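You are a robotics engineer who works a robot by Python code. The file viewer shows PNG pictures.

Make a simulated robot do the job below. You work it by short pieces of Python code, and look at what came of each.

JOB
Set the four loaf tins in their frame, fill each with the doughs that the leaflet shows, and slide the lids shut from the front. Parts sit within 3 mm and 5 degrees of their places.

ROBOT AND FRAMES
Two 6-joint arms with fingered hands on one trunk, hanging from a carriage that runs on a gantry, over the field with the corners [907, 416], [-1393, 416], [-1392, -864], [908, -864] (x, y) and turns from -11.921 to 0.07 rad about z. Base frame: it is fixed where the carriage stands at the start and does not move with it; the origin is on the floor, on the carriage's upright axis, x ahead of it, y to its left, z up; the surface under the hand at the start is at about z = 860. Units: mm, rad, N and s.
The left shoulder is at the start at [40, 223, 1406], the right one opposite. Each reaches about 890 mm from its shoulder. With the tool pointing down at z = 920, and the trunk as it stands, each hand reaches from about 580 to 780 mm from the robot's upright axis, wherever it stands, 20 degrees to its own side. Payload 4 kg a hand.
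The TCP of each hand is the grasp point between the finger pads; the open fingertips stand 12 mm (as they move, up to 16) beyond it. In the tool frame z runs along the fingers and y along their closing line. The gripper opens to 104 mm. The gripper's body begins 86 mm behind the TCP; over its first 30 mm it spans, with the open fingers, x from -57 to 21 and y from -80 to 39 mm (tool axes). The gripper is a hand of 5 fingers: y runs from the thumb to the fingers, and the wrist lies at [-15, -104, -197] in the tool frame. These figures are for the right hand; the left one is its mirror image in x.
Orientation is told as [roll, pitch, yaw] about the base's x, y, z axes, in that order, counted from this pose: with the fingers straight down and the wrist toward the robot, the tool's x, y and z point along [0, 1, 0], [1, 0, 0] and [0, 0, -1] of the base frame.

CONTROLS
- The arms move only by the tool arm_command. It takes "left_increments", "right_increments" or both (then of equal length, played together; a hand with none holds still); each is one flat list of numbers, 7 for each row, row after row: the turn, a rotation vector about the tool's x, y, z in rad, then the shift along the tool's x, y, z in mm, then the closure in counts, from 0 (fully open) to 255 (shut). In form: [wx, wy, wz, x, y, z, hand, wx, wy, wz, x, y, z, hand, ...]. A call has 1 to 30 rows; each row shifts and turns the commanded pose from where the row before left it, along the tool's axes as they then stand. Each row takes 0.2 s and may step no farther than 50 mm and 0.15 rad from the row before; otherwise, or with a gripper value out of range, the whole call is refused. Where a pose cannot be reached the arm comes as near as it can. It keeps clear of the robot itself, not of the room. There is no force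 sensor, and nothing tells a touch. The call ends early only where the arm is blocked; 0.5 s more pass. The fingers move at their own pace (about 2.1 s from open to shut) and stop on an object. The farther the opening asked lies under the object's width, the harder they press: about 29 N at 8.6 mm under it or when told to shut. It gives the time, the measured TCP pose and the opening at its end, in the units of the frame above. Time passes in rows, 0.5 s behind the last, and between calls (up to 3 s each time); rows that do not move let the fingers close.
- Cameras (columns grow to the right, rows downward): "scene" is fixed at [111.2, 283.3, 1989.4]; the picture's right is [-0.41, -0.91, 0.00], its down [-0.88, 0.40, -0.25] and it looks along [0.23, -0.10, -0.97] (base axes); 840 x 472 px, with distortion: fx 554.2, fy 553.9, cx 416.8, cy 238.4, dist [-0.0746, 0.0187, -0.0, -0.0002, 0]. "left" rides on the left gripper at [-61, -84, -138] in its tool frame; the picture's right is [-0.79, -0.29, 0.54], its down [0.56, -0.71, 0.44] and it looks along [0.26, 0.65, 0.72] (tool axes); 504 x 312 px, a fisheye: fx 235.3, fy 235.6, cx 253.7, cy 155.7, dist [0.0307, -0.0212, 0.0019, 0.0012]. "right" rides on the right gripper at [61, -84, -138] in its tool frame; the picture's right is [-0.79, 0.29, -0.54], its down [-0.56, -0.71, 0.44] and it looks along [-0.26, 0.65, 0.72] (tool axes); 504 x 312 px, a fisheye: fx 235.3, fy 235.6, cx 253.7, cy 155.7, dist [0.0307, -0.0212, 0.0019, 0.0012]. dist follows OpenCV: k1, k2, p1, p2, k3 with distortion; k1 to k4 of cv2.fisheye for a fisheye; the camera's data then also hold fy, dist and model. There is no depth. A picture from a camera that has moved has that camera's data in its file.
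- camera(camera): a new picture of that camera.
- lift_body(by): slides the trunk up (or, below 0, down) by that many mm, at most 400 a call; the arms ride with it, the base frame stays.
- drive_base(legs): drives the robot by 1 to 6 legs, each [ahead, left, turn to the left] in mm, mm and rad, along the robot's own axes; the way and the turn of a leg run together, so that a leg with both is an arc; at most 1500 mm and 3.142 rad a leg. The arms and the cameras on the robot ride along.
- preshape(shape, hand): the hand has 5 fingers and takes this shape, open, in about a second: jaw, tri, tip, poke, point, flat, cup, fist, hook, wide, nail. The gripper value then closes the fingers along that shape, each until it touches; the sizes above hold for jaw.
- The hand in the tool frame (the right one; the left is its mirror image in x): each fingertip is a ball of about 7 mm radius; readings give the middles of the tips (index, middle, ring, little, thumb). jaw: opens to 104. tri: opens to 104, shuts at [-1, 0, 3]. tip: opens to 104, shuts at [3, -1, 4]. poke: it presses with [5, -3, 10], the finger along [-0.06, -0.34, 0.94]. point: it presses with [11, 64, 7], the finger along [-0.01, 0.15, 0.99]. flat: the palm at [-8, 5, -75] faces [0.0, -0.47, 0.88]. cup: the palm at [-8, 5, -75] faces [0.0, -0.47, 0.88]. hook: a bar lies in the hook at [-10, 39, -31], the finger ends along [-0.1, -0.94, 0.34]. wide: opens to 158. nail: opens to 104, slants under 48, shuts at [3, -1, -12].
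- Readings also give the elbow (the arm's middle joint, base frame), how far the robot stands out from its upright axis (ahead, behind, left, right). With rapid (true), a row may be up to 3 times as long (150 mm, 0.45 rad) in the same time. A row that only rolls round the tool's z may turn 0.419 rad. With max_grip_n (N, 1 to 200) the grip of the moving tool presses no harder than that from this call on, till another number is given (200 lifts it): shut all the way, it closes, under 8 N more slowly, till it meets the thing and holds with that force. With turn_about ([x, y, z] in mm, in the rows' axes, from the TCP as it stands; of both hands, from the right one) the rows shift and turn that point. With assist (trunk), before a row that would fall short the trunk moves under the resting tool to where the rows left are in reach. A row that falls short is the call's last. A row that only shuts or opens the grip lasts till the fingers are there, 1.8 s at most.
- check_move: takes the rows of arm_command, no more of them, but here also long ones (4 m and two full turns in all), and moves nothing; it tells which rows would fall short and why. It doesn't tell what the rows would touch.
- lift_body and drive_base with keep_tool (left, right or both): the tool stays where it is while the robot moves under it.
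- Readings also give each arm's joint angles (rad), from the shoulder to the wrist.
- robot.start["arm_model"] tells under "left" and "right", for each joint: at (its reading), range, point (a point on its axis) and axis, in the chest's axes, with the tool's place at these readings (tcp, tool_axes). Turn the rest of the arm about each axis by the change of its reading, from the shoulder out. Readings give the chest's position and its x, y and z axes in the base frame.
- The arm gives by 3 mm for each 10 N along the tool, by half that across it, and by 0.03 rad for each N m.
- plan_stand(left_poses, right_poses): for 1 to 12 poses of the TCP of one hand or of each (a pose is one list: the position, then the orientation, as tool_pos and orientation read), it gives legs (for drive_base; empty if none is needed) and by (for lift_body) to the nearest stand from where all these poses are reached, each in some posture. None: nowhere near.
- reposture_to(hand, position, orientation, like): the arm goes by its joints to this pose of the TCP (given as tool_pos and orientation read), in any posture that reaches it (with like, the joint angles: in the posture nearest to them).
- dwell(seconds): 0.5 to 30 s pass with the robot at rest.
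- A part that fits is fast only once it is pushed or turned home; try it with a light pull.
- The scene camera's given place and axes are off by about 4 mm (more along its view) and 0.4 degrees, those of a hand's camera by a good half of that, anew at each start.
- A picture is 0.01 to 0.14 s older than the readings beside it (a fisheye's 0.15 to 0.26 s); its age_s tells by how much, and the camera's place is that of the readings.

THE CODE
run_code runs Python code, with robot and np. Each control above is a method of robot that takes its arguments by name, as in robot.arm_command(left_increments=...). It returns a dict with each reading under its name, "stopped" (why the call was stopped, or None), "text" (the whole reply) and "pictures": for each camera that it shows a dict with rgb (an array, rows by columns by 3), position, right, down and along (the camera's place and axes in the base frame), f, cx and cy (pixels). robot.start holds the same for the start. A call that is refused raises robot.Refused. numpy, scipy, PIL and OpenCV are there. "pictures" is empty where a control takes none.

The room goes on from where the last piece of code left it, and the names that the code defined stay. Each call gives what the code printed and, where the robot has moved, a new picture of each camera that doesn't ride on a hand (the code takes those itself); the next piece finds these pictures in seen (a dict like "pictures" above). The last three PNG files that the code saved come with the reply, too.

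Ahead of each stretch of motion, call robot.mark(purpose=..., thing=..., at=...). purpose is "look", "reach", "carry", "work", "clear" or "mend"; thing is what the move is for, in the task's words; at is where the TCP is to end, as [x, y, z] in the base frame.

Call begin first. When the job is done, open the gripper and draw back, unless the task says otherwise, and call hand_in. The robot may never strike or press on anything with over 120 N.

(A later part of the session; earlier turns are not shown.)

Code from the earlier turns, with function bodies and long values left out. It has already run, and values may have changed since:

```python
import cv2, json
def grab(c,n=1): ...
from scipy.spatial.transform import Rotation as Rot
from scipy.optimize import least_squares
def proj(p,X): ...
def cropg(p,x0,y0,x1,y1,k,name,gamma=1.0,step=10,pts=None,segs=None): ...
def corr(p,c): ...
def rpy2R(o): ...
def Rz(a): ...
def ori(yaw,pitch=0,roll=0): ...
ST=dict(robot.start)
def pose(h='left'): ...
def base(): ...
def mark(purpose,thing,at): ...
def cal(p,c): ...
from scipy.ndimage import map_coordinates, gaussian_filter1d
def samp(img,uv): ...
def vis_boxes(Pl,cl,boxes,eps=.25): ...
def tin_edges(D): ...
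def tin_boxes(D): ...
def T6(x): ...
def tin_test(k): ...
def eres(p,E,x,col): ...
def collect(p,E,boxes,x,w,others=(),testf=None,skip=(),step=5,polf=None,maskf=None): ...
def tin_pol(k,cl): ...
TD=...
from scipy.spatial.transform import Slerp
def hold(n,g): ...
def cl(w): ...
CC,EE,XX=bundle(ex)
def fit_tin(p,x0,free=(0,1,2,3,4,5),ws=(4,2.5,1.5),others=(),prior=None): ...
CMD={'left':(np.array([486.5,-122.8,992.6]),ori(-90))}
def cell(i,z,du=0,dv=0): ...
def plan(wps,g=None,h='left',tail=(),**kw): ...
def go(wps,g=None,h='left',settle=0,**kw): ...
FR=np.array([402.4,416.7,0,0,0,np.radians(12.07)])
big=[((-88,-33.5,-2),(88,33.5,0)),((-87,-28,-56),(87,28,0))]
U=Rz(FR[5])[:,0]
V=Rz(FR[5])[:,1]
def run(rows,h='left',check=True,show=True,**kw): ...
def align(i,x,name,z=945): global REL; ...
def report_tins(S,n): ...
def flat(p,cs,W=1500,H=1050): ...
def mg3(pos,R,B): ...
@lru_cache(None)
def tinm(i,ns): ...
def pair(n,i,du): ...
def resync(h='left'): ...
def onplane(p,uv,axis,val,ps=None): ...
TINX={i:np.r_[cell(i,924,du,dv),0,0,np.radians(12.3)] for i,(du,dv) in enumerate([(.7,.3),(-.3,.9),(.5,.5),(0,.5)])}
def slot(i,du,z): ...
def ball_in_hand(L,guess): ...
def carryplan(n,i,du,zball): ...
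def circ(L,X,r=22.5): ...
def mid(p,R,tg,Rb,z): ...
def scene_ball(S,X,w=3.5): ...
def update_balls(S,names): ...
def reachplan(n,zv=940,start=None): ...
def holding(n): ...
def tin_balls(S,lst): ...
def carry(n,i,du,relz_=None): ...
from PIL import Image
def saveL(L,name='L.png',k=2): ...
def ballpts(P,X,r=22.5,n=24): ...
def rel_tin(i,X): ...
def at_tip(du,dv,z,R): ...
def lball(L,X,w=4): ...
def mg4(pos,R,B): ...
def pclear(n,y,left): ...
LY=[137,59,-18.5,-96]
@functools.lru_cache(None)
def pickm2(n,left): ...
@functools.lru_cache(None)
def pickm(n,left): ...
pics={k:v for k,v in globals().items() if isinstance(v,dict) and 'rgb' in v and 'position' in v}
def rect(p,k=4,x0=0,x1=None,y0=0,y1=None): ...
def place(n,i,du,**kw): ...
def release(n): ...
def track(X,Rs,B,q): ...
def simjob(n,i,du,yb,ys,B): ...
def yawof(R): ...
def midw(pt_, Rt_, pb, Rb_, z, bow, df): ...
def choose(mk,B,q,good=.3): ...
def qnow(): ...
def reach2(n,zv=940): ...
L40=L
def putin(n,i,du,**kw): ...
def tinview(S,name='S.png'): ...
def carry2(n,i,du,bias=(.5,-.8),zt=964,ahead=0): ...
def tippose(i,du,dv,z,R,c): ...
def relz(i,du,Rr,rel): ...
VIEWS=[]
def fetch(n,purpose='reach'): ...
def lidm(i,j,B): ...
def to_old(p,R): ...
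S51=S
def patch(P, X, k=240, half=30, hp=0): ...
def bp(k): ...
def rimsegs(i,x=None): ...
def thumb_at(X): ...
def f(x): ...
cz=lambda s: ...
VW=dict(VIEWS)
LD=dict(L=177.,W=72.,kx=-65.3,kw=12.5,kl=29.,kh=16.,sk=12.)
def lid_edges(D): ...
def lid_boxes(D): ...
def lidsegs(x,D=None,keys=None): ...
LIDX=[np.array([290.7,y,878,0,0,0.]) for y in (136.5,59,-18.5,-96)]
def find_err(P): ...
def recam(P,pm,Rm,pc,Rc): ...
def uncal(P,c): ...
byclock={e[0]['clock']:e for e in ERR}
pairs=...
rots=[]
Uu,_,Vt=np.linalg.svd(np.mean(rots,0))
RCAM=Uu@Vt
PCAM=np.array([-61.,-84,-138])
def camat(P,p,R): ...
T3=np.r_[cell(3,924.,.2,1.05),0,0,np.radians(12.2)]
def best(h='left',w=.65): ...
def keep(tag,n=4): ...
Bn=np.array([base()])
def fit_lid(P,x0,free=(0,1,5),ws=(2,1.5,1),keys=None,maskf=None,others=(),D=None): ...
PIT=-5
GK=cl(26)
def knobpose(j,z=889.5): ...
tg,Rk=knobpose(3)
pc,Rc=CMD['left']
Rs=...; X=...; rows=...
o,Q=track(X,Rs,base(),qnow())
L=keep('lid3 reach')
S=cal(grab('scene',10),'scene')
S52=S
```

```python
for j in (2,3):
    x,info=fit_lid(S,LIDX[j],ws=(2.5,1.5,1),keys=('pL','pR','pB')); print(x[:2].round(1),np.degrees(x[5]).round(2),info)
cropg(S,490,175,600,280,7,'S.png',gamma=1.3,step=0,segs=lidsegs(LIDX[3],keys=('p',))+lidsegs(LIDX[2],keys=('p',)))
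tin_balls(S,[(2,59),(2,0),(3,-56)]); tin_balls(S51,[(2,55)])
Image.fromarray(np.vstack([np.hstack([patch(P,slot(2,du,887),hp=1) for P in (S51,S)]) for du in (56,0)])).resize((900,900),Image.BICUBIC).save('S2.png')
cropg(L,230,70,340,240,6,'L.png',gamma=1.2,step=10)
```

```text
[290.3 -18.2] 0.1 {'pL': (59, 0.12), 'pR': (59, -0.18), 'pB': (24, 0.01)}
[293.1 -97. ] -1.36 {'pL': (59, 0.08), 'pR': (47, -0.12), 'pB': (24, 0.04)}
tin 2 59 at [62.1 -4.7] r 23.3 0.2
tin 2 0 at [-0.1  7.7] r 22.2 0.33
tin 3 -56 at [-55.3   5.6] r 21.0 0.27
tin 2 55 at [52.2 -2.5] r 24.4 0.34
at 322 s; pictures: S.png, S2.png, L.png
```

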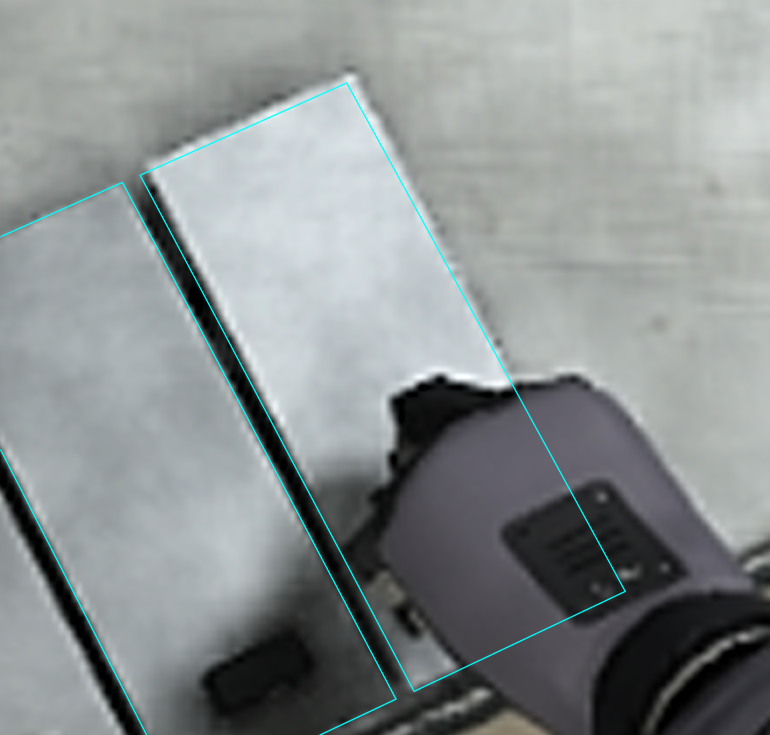

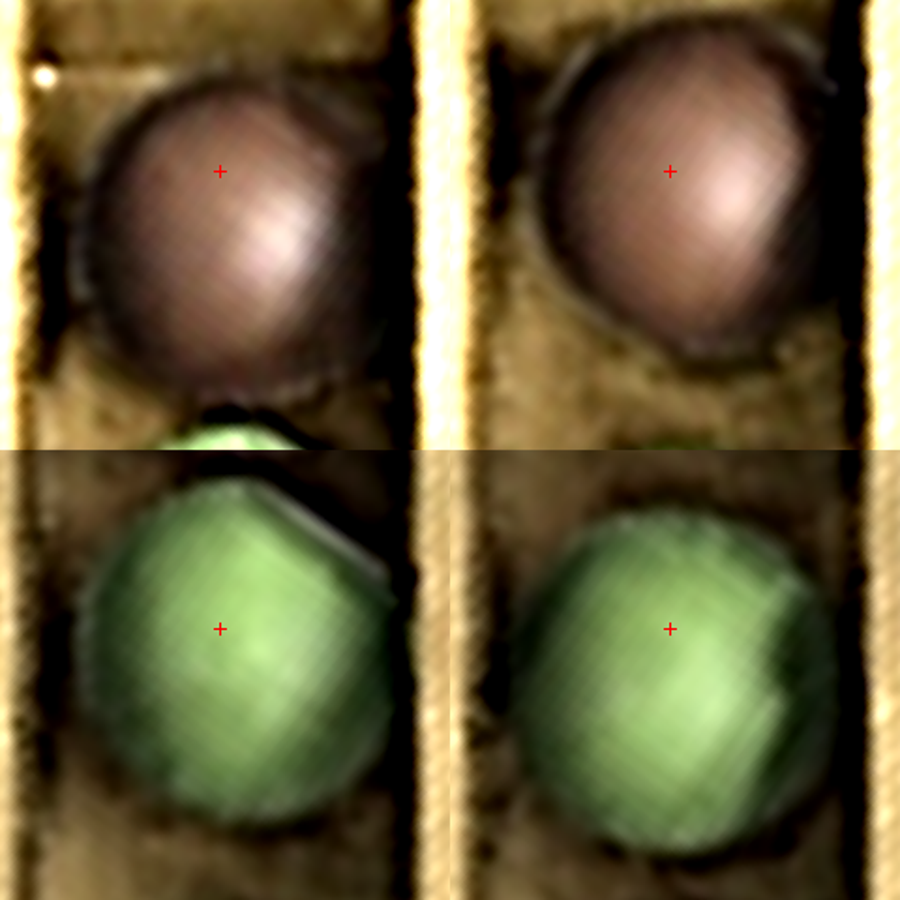

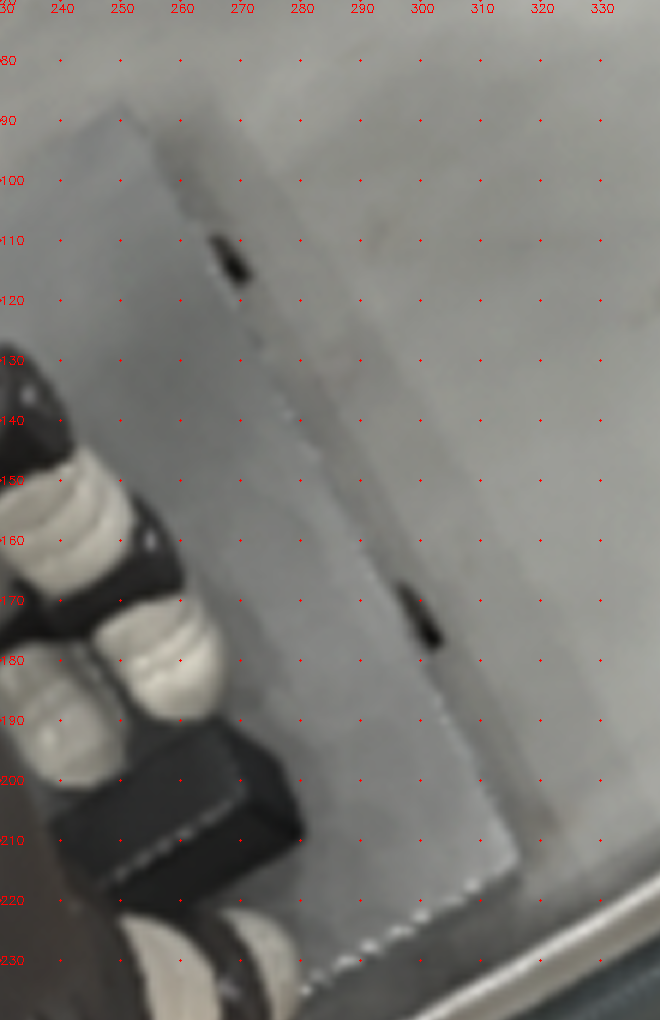

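```python
pairs+=[('g3 pick',273.1),('g2 on table held',302.0)]
CV={}
for tag,ck in pairs[:9]:
    s,c,_,_=byclock[ck]; pm=np.array(s['left_tool_pos']); Rm=rpy2R(s['left_orientation'])
    if tag!='over g2': CV[tag]=camat(VW[tag],.65*c[0]+.35*pm-.9*U-.3*V,Slerp([0,1],Rot.from_matrix([Rm,c[1]]))(.65).as_matrix())
TT=[np.r_[cell(i,924.,*d),0,0,np.radians(12.15)] for i,d in enumerate([(1.7,1.1),(-1,-1),(1.5,1),(.4,1)])]
COL={(0,56):'w',(0,0):'b',(0,-56):'w',(1,56):'b',(1,0):'w',(1,-56):'g',(2,56):'b',(2,0):'g',(2,-56):'b',(3,56):'g',(3,0):'w',(3,-56):'g'}
def isd(c,k):
    s=c.sum(1)+1e-6; r,g,b=(c/s[:,None]).T
    return {'g':(g-r>.02),'b':(r-g>.03)&(b>.22),'w':(np.abs(r-g)<.04)&(b>.27)&(s>150)}[k]
def ball_edges(P,X,k,w=3.):
    img=P['rgb'].astype(np.float32); a=X-P['position']; d=np.linalg.norm(a); a/=d; ang=np.arcsin(22.5/d)
    e1=np.cross(a,[1,0,0]); e1/=np.linalg.norm(e1); e2=np.cross(a,e1); t=np.linspace(0,2*np.pi,72,endpoint=False)
    D=np.cos(t)[:,None]*e1+np.sin(t)[:,None]*e2; s=np.arange(-w-2,w+2.01,.1)/P['f']
    Vv=a*np.cos(ang+s)[None,:,None]+D[:,None,:]*np.sin(ang+s)[None,:,None]
    UV=proj(P,P['position']+500*Vv); c=samp(img,UV); n=c/(c.sum(2,keepdims=True)+15)
    f={'g':n[...,1]-n[...,0],'b':n[...,2]+.3*(n[...,0]-n[...,1]),'w':n[...,2]}[k]
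    g=-gaussian_filter1d(f,4,axis=1,order=1,mode='nearest')[:,20:-20]; i=g.argmax(1); q=g.max(1); j=i+20; A=np.arange(72)
    ok=(i>0)&(i<g.shape[1]-1)&(q>.001)&(UV[:,-1,0]>2)&(UV[:,-1,0]<img.shape[1]-3)&(UV[:,-1,1]>2)&(UV[:,-1,1]<img.shape[0]-3)&isd(c[A,j-18],k)
    co=c[A,j+18]; ok&=co[:,2]/(co.sum(1)+1e-6)<.27
    Pw=P['position']+d*np.cos(ang)*Vv[:,-12]
    for x in TT:
        t_,R_=T6(x); bx=tin_boxes(TD); ok&=vis_boxes((Pw+(P['position']-Pw)*.02-t_)@R_,R_.T@(P['position']-t_),bx[:4]+bx[5:])|(np.abs(((Pw-t_)@R_)[:,1])>26)&False
    return Vv[A,j][ok]
def fitX(k,views,X):
    for w in (3,1.8):
        ob=[(P,ball_edges(P,X,COL[k],w if P['model']=='fisheye' else w*.6)) for P in views]; ob=[o for o in ob if len(o[1])>=8]
        def f(X): return np.concatenate([(np.arccos(E@(X-P['position'])/np.linalg.norm(X-P['position']))-np.arcsin(22.6/np.linalg.norm(X-P['position'])))*P['f']*(1 if P['model']=='fisheye' else 1.5) for P,E in ob])
        if not ob: return None
        r=least_squares(f,X,loss='cauchy',f_scale=.4); X=r.x
    cov=np.linalg.pinv(r.jac.T@r.jac)
    return ((X-TT[k[0]][:3])@Rz(FR[5])+[0,0,924]).round(1),[len(o[1]) for o in ob],round(float(np.sqrt(cov[2,2])*.5),2),round(float(np.median(np.abs(r.fun))),2)
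for k in COL:
    if k==(2,0): vs=[S52,CV['g2 back released']]
    elif k==(2,56): vs=[S51]+[CV[t] for t in ('w4 released','g3 released','g2 gripped')]
    elif k==(3,56): vs=[S52]+[v for t,v in CV.items() if t!='w4 released']
    elif k==(3,-56): vs=[S52]+[v for t,v in CV.items() if t[:2]=='g2' or t=='g4 released']
    else: vs=[S52]+list(CV.values())
    print(k,COL[k],fitX(k,vs,bp(k)+[0,0,2]))
```

```text
(0, 56) w (array([ 50.4,   0.4, 890.7]), [22, 10], 0.6, 0.18)
(0, 0) b (array([ -1.2,   1.8, 888.5]), [16, 8, 10, 9], 0.45, 0.23)
(0, -56) w (array([-60.4,   0.2, 890.5]), [20, 14, 12, 11], 0.44, 0.33)
(1, 56) b (array([ 56.3,  -3.9, 894.5]), [16, 23], 0.39, 0.21)
(1, 0) w (array([ -0.5,  -0. , 888.4]), [24, 8, 14, 14, 14, 23, 23, 21], 0.39, 0.22)
(1, -56) g (array([-55.5,   0.2, 892.8]), [43, 17, 9, 9, 11], 0.46, 0.4)
(2, 56) b (array([ 45.9, -22.9, 914.5]), [10, 9], 0.92, 0.27)
(2, 0) g (array([ -0.9,  -0.2, 889.5]), [52, 16], 0.67, 0.29)
(2, -56) b (array([-59.7,  -3.7, 889.6]), [10, 8, 8, 23, 20, 21], 0.79, 0.51)
(3, 56) g (array([ 54.1,   0.5, 889. ]), [59, 37, 18, 15, 17, 59, 51, 49], 0.29, 0.66)
(3, 0) w (array([  1.2,  -0.1, 889.4]), [42, 18, 25, 12, 29, 35, 31, 38], 0.31, 0.75)
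(3, -56) g (array([-56.1,  -1.3, 889. ]), [46, 29, 43, 38, 37], 0.25, 0.46)
at 322 s; pictures: none, as the robot has not moved
```

```python
mark('reach','lid',CMD['left'][0]+[0,0,1.5])
pc,Rc=CMD['left']; d=Rc.T@np.array([0,0,1.5])
run([[0,0,0,*d,cl(18)]]+hold(1,255)+hold(1,255),check=False,max_grip_n=200); print(ST['left_fingertips'])
L=keep('lid3 gripped'); S=cal(grab('scene',6),'scene')
x,info=fit_lid(S,LIDX[3],ws=(2.5,1.5,1),keys=('pL','pR','pB')); print(x[:2].round(1),np.degrees(x[5]).round(2),info)
cropg(L,170,70,400,300,4,'L.png',gamma=1,step=10,segs=lidsegs(LIDX[3],keys=('p','kt')))
cropg(S,490,175,600,280,7,'S.png',gamma=1.3,step=0,segs=lidsegs(LIDX[3],keys=('p',))+lidsegs(LIDX[2],keys=('p',)))
```

```text
t 323.7 L [225.5, -97.3, 889.6] [ 0.06 -4.87  0.17] w 14.7 q [ 0.691 -0.091  0.569 -0.806 -0.902  1.265]
   rows 3 meas-cmd [ 0.5 -0.1 -1.4] [0.06 0.13 0.03]
[[-6.6, 12.6, 2.9], [9.5, 13.4, 3.6], [26.1, -6.6, -63.0], [42.2, -10.8, -67.2], [0.2, -9.7, -0.3]]
[293.  -95.8] 0.39 {'pL': (57, 0.02), 'pR': (47, -0.07), 'pB': (24, -0.0)}
at 324 s; pictures: scene, L.png, S.png
```

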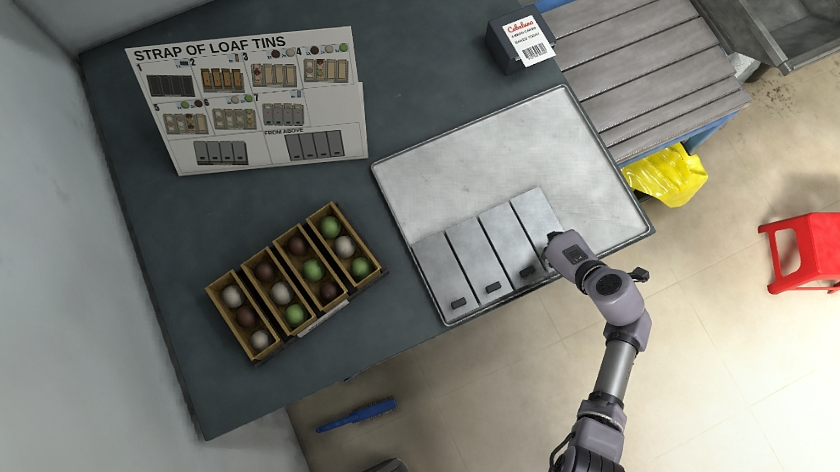

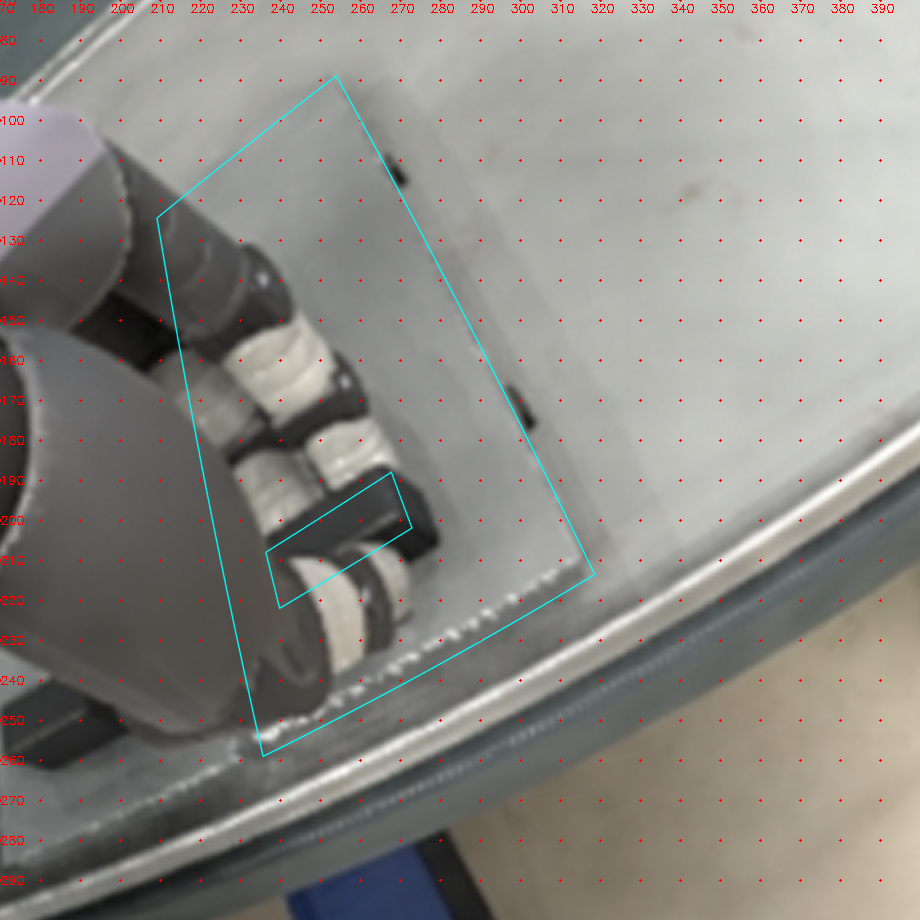

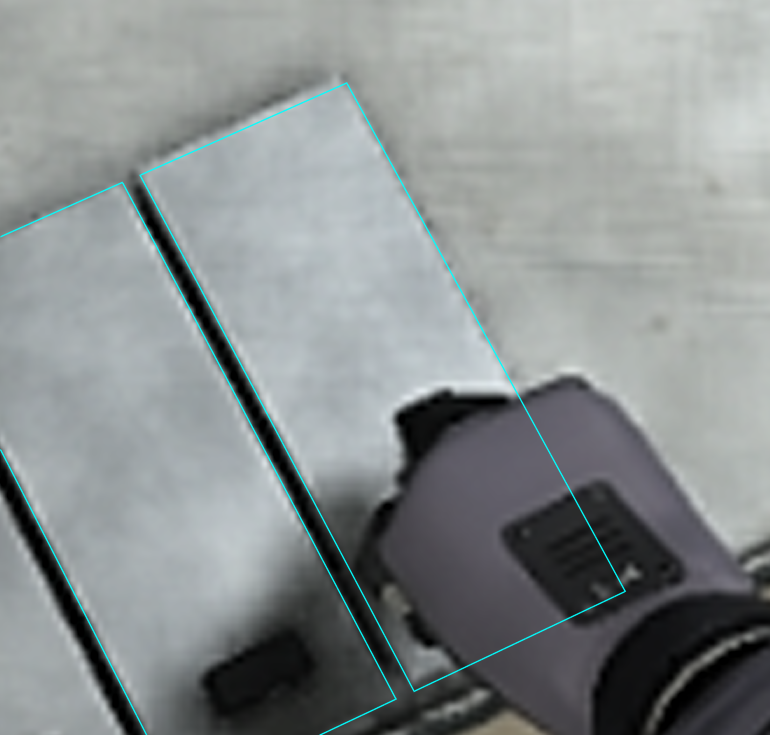

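```python
pb,Rb_=best(); xl=np.array([293.0,-95.9,878,0,0,np.radians(.3)]); tl,Rl=T6(xl)
REL0=(Rb_.T@(tl-pb),Rb_.T@Rl)
def lid_world(rel,ps=None):
    p,R=ps or best(); return np.r_[p+R@rel[0],Rot.from_matrix(R@rel[1]).as_euler('xyz')]
def lid_rel(x,ps=None):
    p,R=ps or best(); t,Rl=T6(x); return R.T@(t-p),R.T@Rl
pc,Rc=CMD['left']
mark('carry','lid',slot(3,-246,950))
go([(pc+[0,0,40],Rc)],255,v=22,v0=8,v1=12,acc=8,settle=2); print(ST['left_fingertips'])
L=keep('lid3 lifted'); S=cal(grab('scene',6),'scene'); x=lid_world(REL0)
cropg(L,170,70,400,300,4,'L.png',gamma=1,step=10,segs=lidsegs(x,keys=('p','kt')))
cropg(S,490,165,610,280,7,'S.png',gamma=1.3,step=0,segs=lidsegs(x,keys=('p',)))
```

```text
t 325.2 L [223.7, -96.6, 929.4] [ 0.   -4.81  0.11] w 14.7 q [ 0.651 -0.103  0.782 -0.735 -1.035  1.122]
   rows 6 meas-cmd [-1.3  0.6 -1.6] [-0.    0.19 -0.04]
[[-7.4, 14.2, 3.3], [9.5, 13.4, 3.6], [27.4, -4.7, -65.3], [42.3, -7.2, -70.3], [0.2, -9.7, -0.3]]
at 325 s; pictures: scene, L.png, S.png
```

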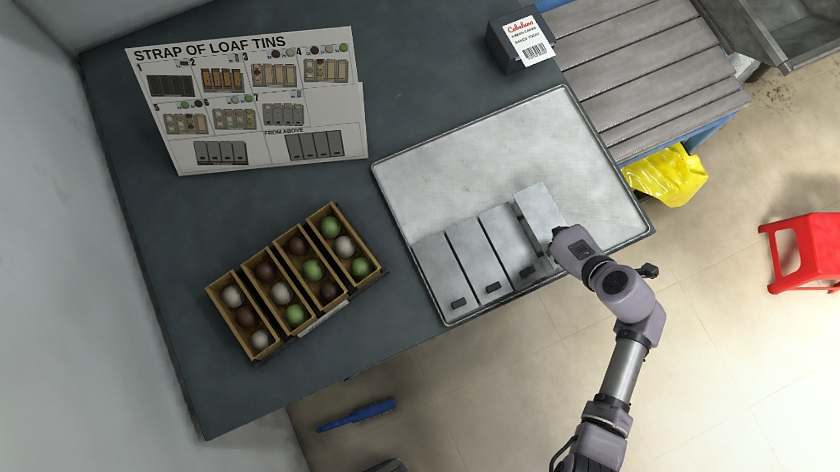

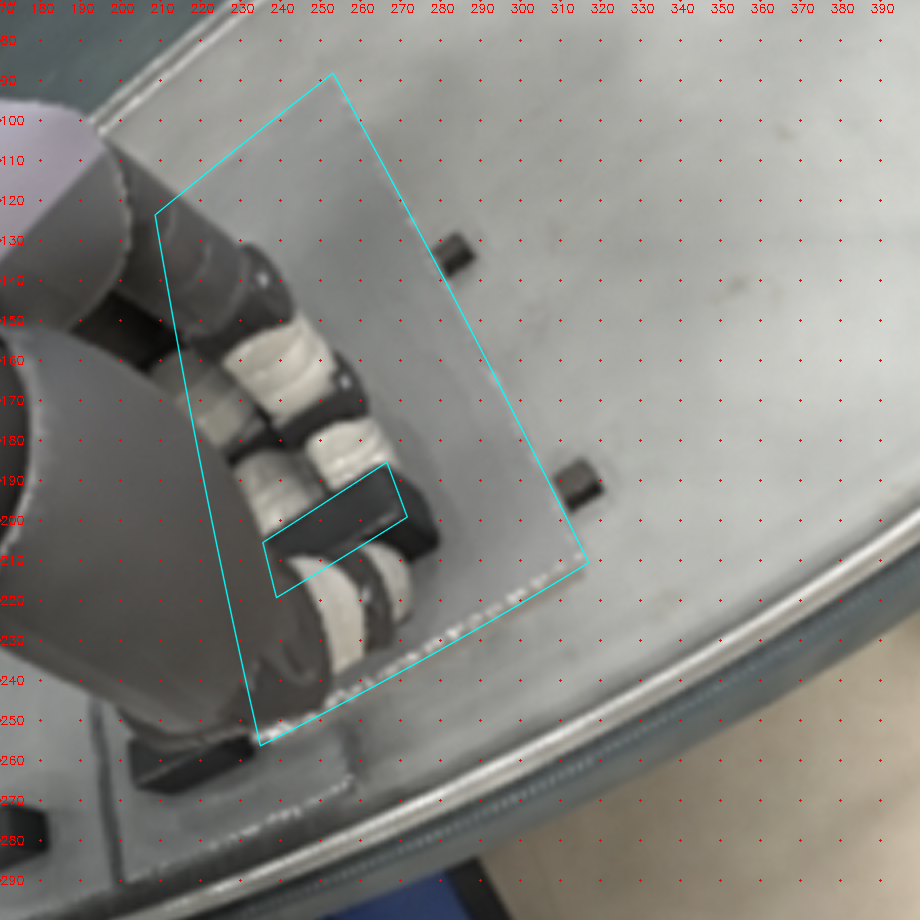

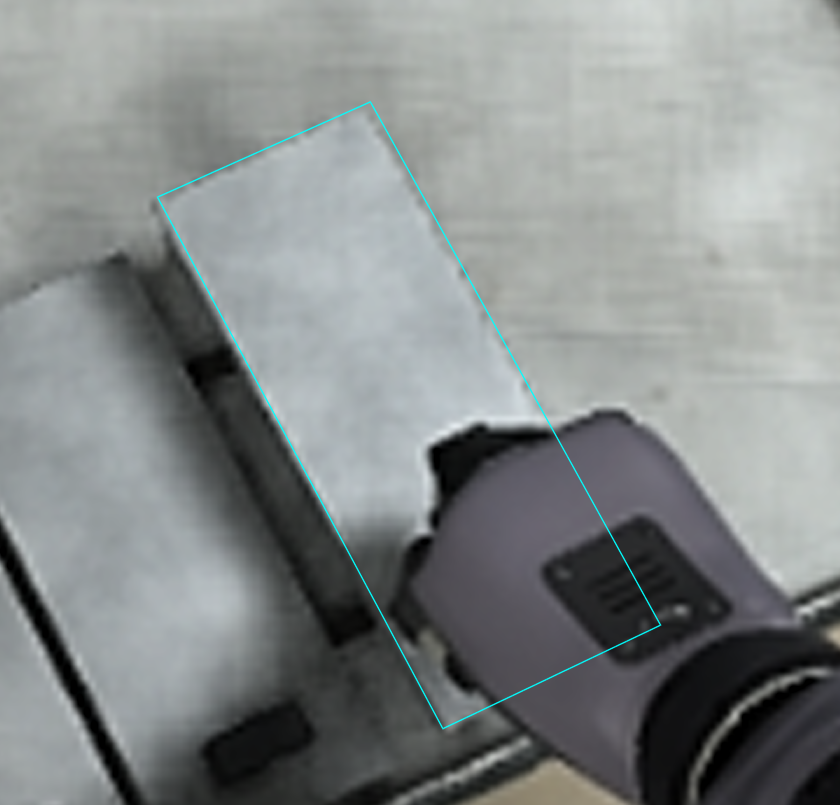

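```python
REL=REL0
def lid_at(i,lead,dz=0,dv=0,pitch=0,yaw=0,T=None):
    # lid pose: leading edge `lead` mm past the tin's front face, top dz above its seated height, pitched (deg, + nose down) about the leading edge
    t,R=T6(TT[i] if T is None else T); Rl=R@Rot.from_euler('yz',np.radians([pitch,yaw])).as_matrix()
    e=t+R@[-86.75+lead,dv,ZL+dz]; return e-Rl@[LD['L']/2,0,0],Rl
ZL=2.5
def tool_for(tl,Rl,rel): R=Rl@rel[1].T; return tl-R@rel[0],R
tg,Rt=tool_for(*lid_at(3,-8,dz=10),REL); pc,Rc=CMD['left']; print(tg)
rows,X,Rs=plan([(np.r_[pc[:2]+[-6,30],952],Rc,25),(tg+[0,0,8]-12*V-8*U,Rt,12),(tg,Rt)],255,v=40,v0=12,v1=5,acc=8,tail=(.7,)); print(X.round(0).tolist())
mark('carry','lid',tg); run(rows+hold(1,255)); print(ST['left_fingertips'])
L=keep('lid3 pre',6); S=cal(grab('scene',10),'scene'); x=lid_world(REL)
cropg(L,170,20,400,270,4,'L.png',gamma=1,step=0,segs=lidsegs(x,keys=('p','kt'))+rimsegs(3,TT[3]))
cropg(S,320,235,440,355,8,'S.png',gamma=1,step=0,segs=lidsegs(x,keys=('p',))+rimsegs(3,TT[3]))
cropg(L,225,55,325,225,6,'L2.png',gamma=1,step=10)
```

```text
[182.317 247.118 949.01 ]
[[225.0, -97.0, 931.0], [223.0, -89.0, 937.0], [221.0, -74.0, 945.0], [217.0, -50.0, 952.0], [212.0, -17.0, 953.0], [207.0, 22.0, 953.0], [201.0, 61.0, 954.0], [196.0, 101.0, 955.0], [190.0, 140.0, 955.0], [185.0, 177.0, 956.0], [181.0, 207.0, 957.0], [178.0, 229.0, 956.0], [180.0, 242.0, 952.0], [182.0, 246.0, 950.0], [182.0, 247.0, 949.0]]
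t 328.3 L [181.3, 246.8, 947.8] [ 0.   -4.93 11.8 ] w 14.6 q [-0.209  0.475  1.89  -0.215 -1.368  1.216]
   rows 15 meas-cmd [-1.  -0.3 -1.2] [-0.03  0.02 -0.21]
[[-7.4, 14.2, 3.3], [10.3, 13.3, 2.7], [27.4, -4.7, -65.3], [43.2, -6.7, -69.8], [0.2, -9.7, -0.3]]
at 328 s; pictures: scene, L.png, S.png, L2.png
```

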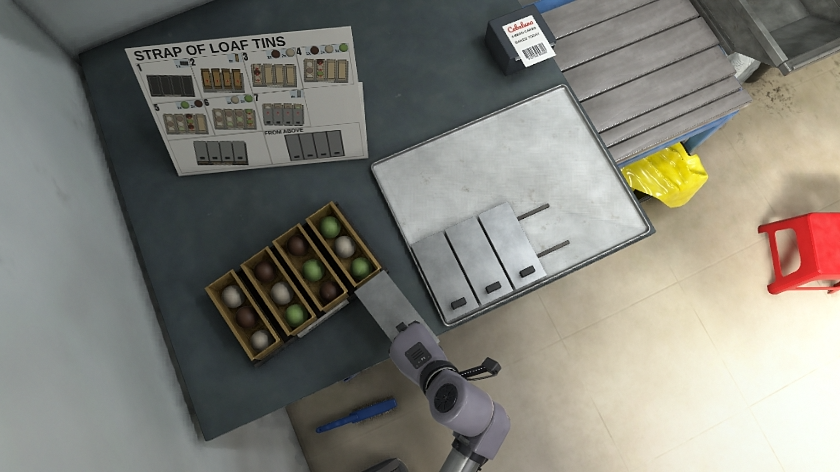

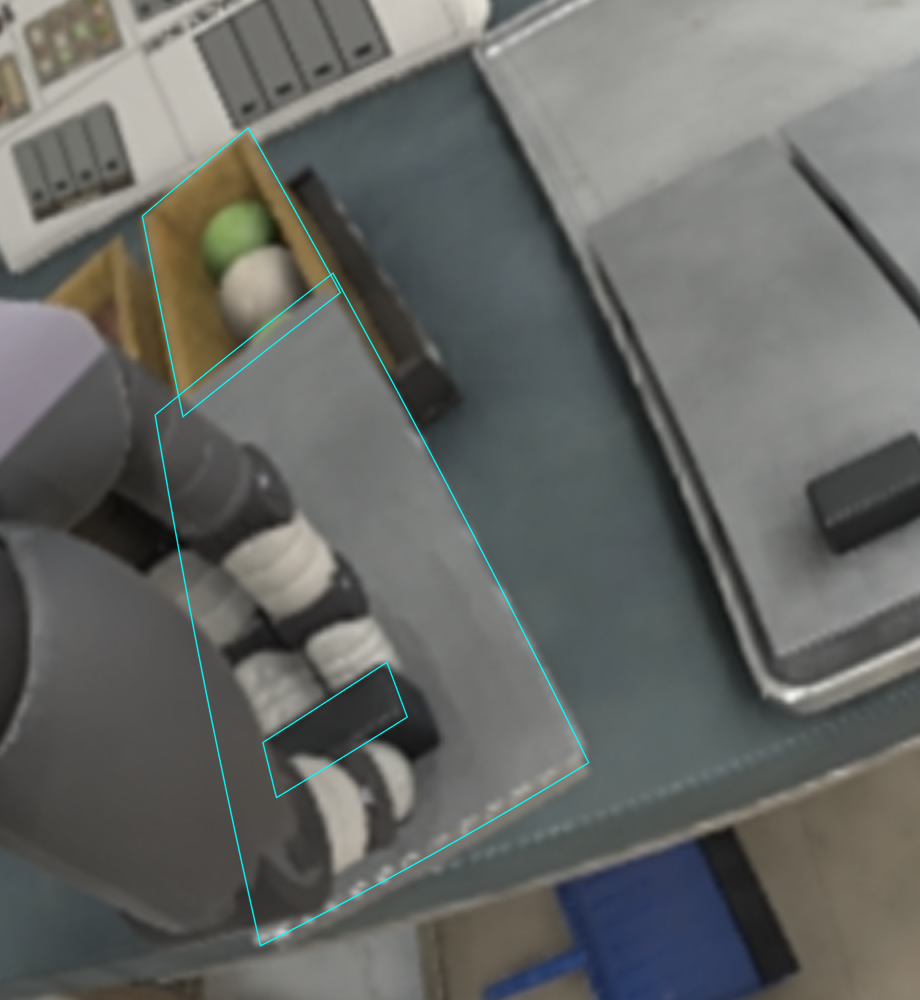

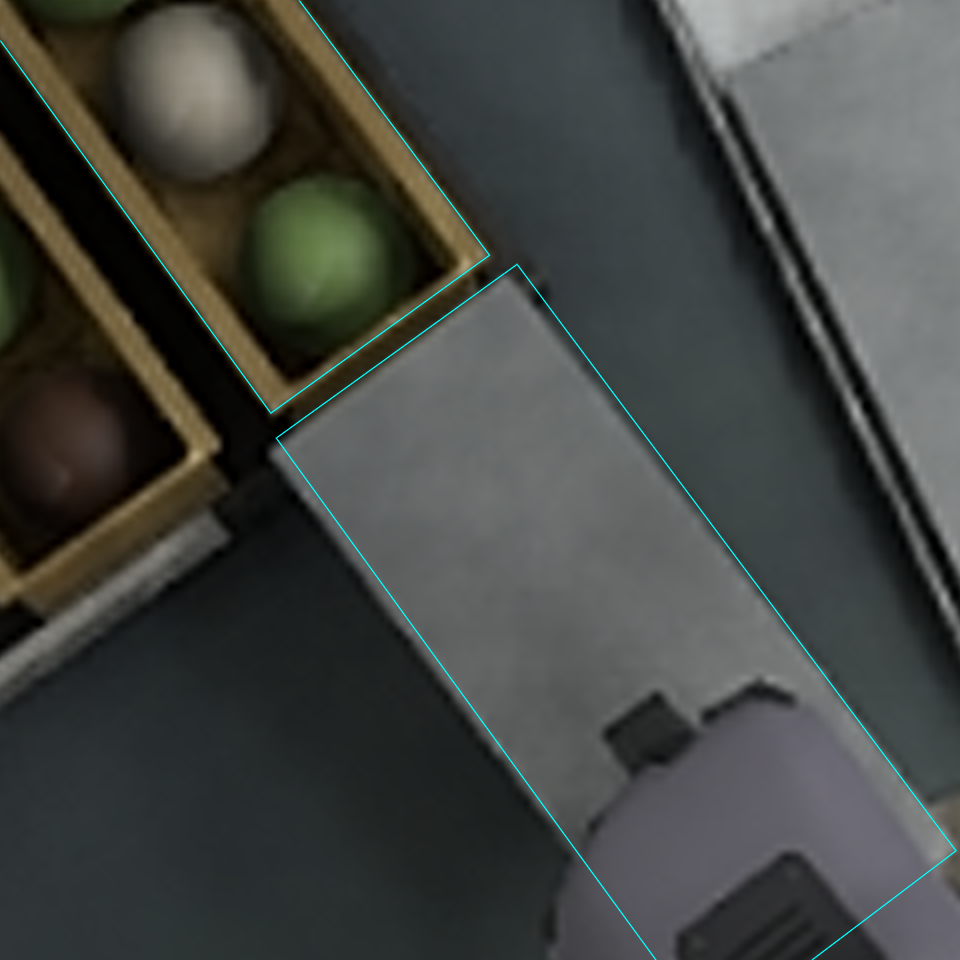

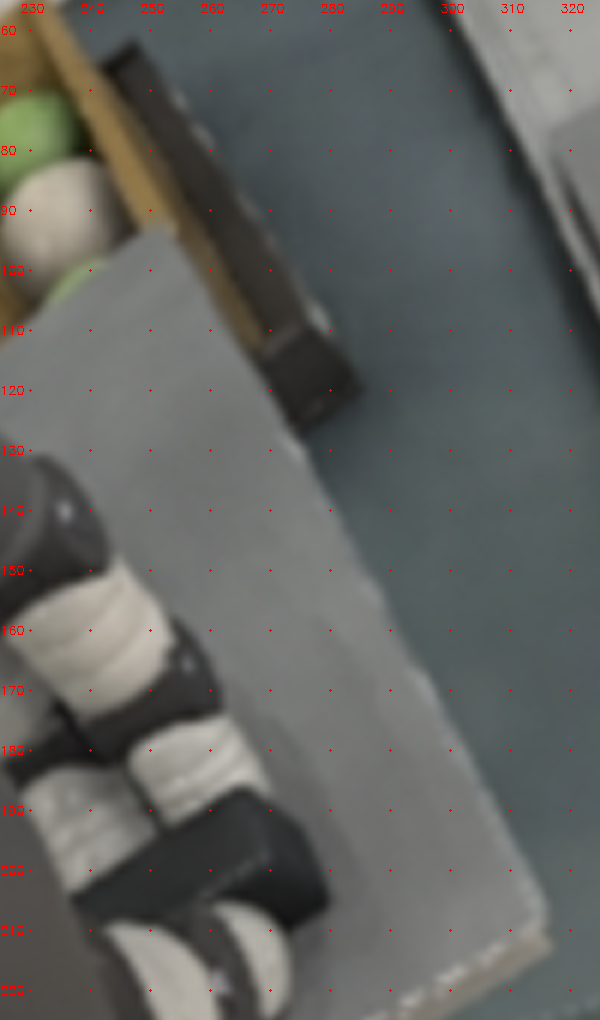

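```python
def sideview(P,y,x0=192,x1=392,z0=858,z1=886,k=6,gam=.6):
    xs=np.arange(x1,x0,-1/k); zs=np.arange(z1,z0,-1/k); X,Z=np.meshgrid(xs,zs)
    uv=proj(P,np.stack([X,np.full_like(X,y),Z],-1)).astype(np.float32); a=(255*(P['rgb']/255.)**gam).astype(np.uint8)
    im=cv2.remap(a,uv[...,0],uv[...,1],cv2.INTER_CUBIC)
    for z in range(860,886,5): cv2.putText(im,str(z),(0,int((z1-z)*k)+4),0,.4,(255,0,0),1)
    for x in range(200,392,20): cv2.putText(im,str(x),(int((x1-x)*k)-10,10),0,.4,(255,0,0),1)
    return im
for tag,ck in [('g2 rolled',306.8),('g2 rolled 2',310.3),('g2 on table',303.7),('g2 regrip',312.4)]:
    s,c,_,_=byclock[ck]; CV[tag]=camat(VW[tag],*c)
Image.fromarray(np.vstack([sideview(CV[t],174.2) for t in ('g2 rolled','g2 on table','g2 regrip')]+[sideview(P,174.2) for P in (L40,pics['L24'])]+[sideview(CV['g2 rolled'],96.1)])).save('S.png')
print([(t,CV[t]['position'].round(0)) for t in ('g2 rolled','g2 on table','g2 regrip')])
cropg(VW['lid3 lifted'],300,60,504,312,4,'L.png',gamma=1,step=0)
cropg(L,330,40,480,215,6,'L2.png',gamma=.8,step=0)
```

```text
[('g2 rolled', array([ 189.,  239., 1044.])), ('g2 on table', array([ 134.,  306., 1032.])), ('g2 regrip', array([ 162.,  239., 1022.]))]
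at 328 s; pictures: S.png, L.png, L2.png
```

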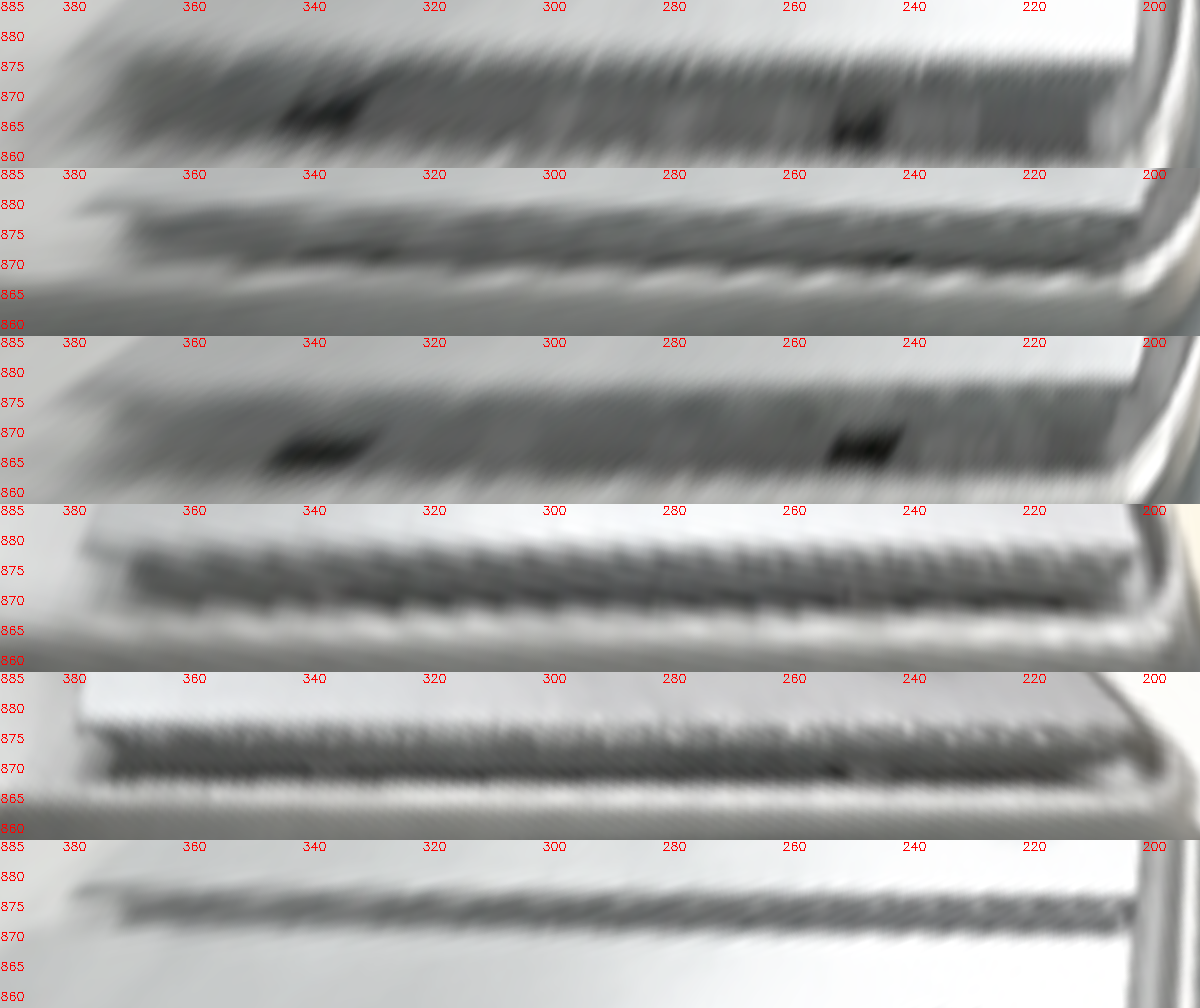

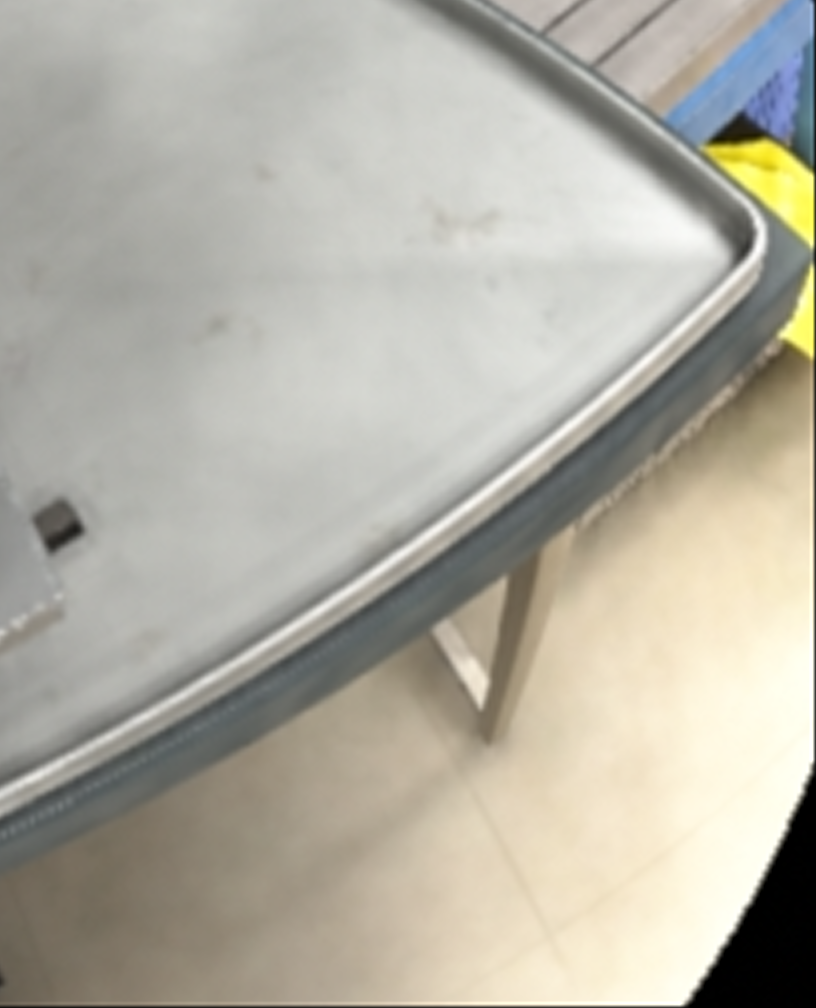

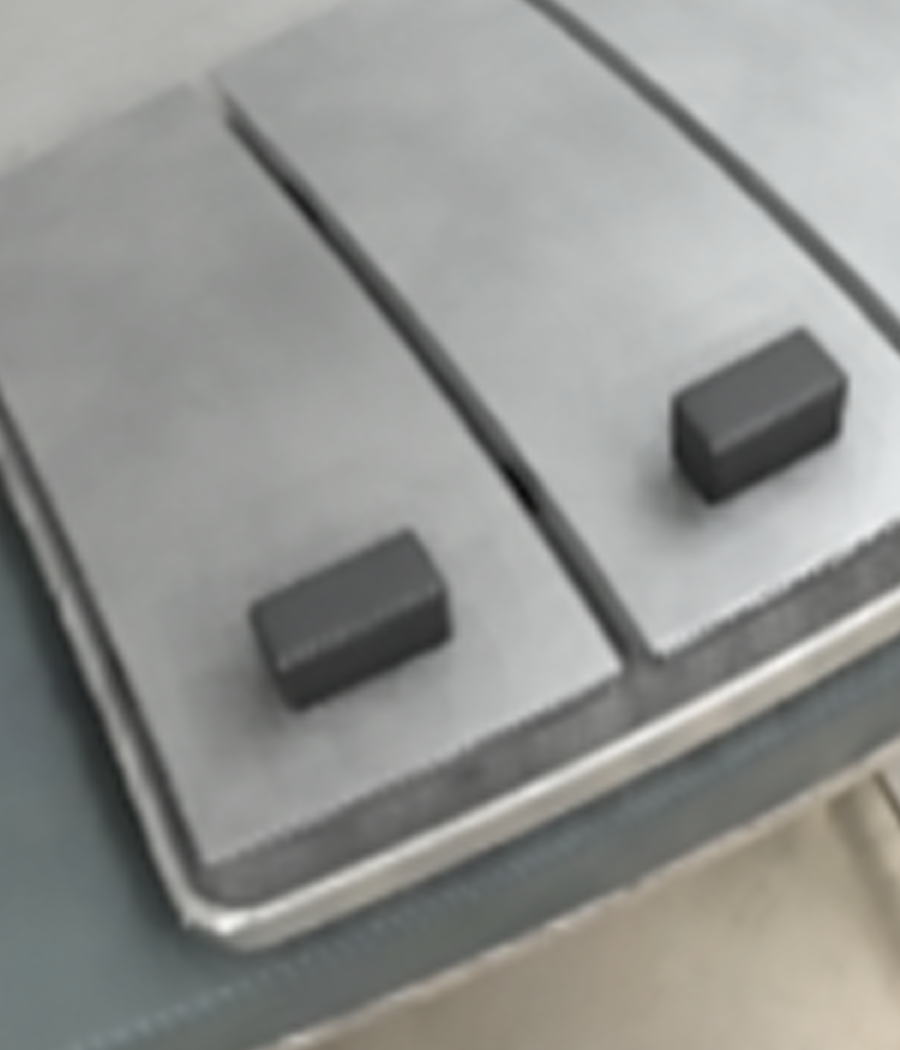

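```python
from matplotlib.path import Path as MPath
HAND=MPath([(0,0),(150,0),(150,88),(196,92),(222,122),(247,138),(268,172),(273,186),(268,189),(240,204),(246,208),(268,203),(276,215),(272,230),(256,246),(245,258),(200,262),(0,312)])
def hmask(P,Pw):
    uv=proj(P,Pw)
    if P['model']=='fisheye': return ~HAND.contains_points(uv)
    p,R=best(); c=R.T@(P['position']-p); q=(Pw-p)@R
    return vis_boxes(q,c,[((-32,-75,-135),(66,66,-25)),((-22,-30,-30),(26,50,0)),((-60,-190,-290),(85,-30,-110))])
def shiftcam(P,v):
    Q=dict(P); Rr_=Rot.from_rotvec(v[0]*np.array(P['right'])+v[1]*np.array(P['down'])).as_matrix()
    for k in('right','down','along'): Q[k]=Rr_@np.array(P[k])
    return Q
def align(P,i,xl=None,ws=(3,1.5)):
    E=tin_edges(TD); oth=[T6(TT[j])+(big,) for j in range(4) if j!=i]+([T6(xl)+([((-90,-38,-8),(92,38,1))],)] if xl is not None else []); v=np.zeros(2)
    for w in ws:
        col=collect(shiftcam(P,v),E,tin_boxes(TD),TT[i],w,oth,tin_test,polf=tin_pol,step=3,skip=('bot','ver','flo'),maskf=hmask)
        r=least_squares(lambda v:np.r_[eres(shiftcam(P,v),E,TT[i],col),v/.004],v,loss='cauchy',f_scale=.35,x_scale=.001); v=r.x
    Q=shiftcam(P,v); return Q,v,{c[0]:(len(c[1]),round(float(np.median(eres(Q,E,TT[i],[c]))),2)) for c in col}
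def lid_pol(k,cl):
    return {'pL':((0,-1,0),None),'pR':((0,1,0),None),'pB':((-1,0,0),np.array([-.3,0,1.]))}.get(k,(None,None))
def fit_lid2(Ps,x0,rel0,ws=(5,2.5,1.5),prior=(1,1,1,.006,1,1),keysL=('pR','pB','kbR','ktB','kvFR','kbF','kvBR'),keysS=('pL','pR','pB')):
    x=np.array(x0,float); Ea=lid_edges(LD); Bx=lid_boxes(LD); kn=np.array([LD['kx'],0,8]); t0,R0_=T6(x0); k0=t0+R0_@kn
    for w in ws:
        cols=[]
        for P in Ps:
            fe=P['model']=='fisheye'; E={k:Ea[k] for k in (keysL if fe else keysS)}
            cols.append((P,E,collect(P,E,Bx,x,w if fe else w*.6,(),None,step=2.5,polf=lid_pol,maskf=hmask)))
        def f(x):
            t,R=T6(x); return np.concatenate([eres(P,E,x,c) for P,E,c in cols]+[(t+R@kn-k0)/np.array(prior[:3])*.4,[(x[3]-x0[3])/prior[3]*.4]])
        x=least_squares(f,x,loss='cauchy',f_scale=max(.35,w/5),x_scale=[1,1,1,.01,.01,.01]).x
    return x,[{c[0]:(len(c[1]),round(float(np.median(eres(P,E,x,[c]))),2)) for c in col} for P,E,col in cols]
def lid_report(x,i):
    t,R=T6(x); tt,Rt=T6(TT[i]); f=lambda q:(Rt.T@(t+R@np.array(q)-tt)+[86.75,0,-ZL]).round(1)
    print('nose (lead,dv,dz)',f([LD['L']/2,0,0]),'knob',f([LD['kx'],0,0]),'roll,pitch,yaw',np.degrees(Rot.from_matrix(Rt.T@R).as_euler('xyz')).round(2))
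LD['W']=72.4
def measure(i,tag,show=True,**kw):
    L=keep(tag,6); S=cal(grab('scene',10),'scene'); x0=lid_world(REL)
    La,v1,i1=align(L,i,x0); Sa,v2,i2=align(S,i,x0,ws=(1.5,1.)); print('align L',np.degrees(v1).round(2),i1); print('align S',np.degrees(v2).round(3),i2)
    x,info=fit_lid2([La,Sa],x0,REL,**kw); print(info); lid_report(x0,i); lid_report(x,i)
    if show:
        c=proj(La,slot(i,-80,924)); cropg(La,int(c[0])-60,int(c[1])-62,int(c[0])+95,int(c[1])+125,5,'L.png',step=0,segs=lidsegs(x,keys=('p','kt','kbR','kbF'))+rimsegs(i,TT[i]))
        c=proj(Sa,slot(i,-90,924)); cropg(Sa,int(c[0])-42,int(c[1])-42,int(c[0])+48,int(c[1])+48,10,'S.png',step=0,segs=lidsegs(x,keys=('p',))+rimsegs(i,TT[i]))
    return x,La,Sa
x,La,Sa=measure(3,'lid3 pre')
```

```text
Traceback (most recent call last):
  File "code178", line 2, in <module>
    from matplotlib.path import Path as MPath
ModuleNotFoundError: No module named 'matplotlib'
at 328 s; pictures: none, as the robot has not moved
```

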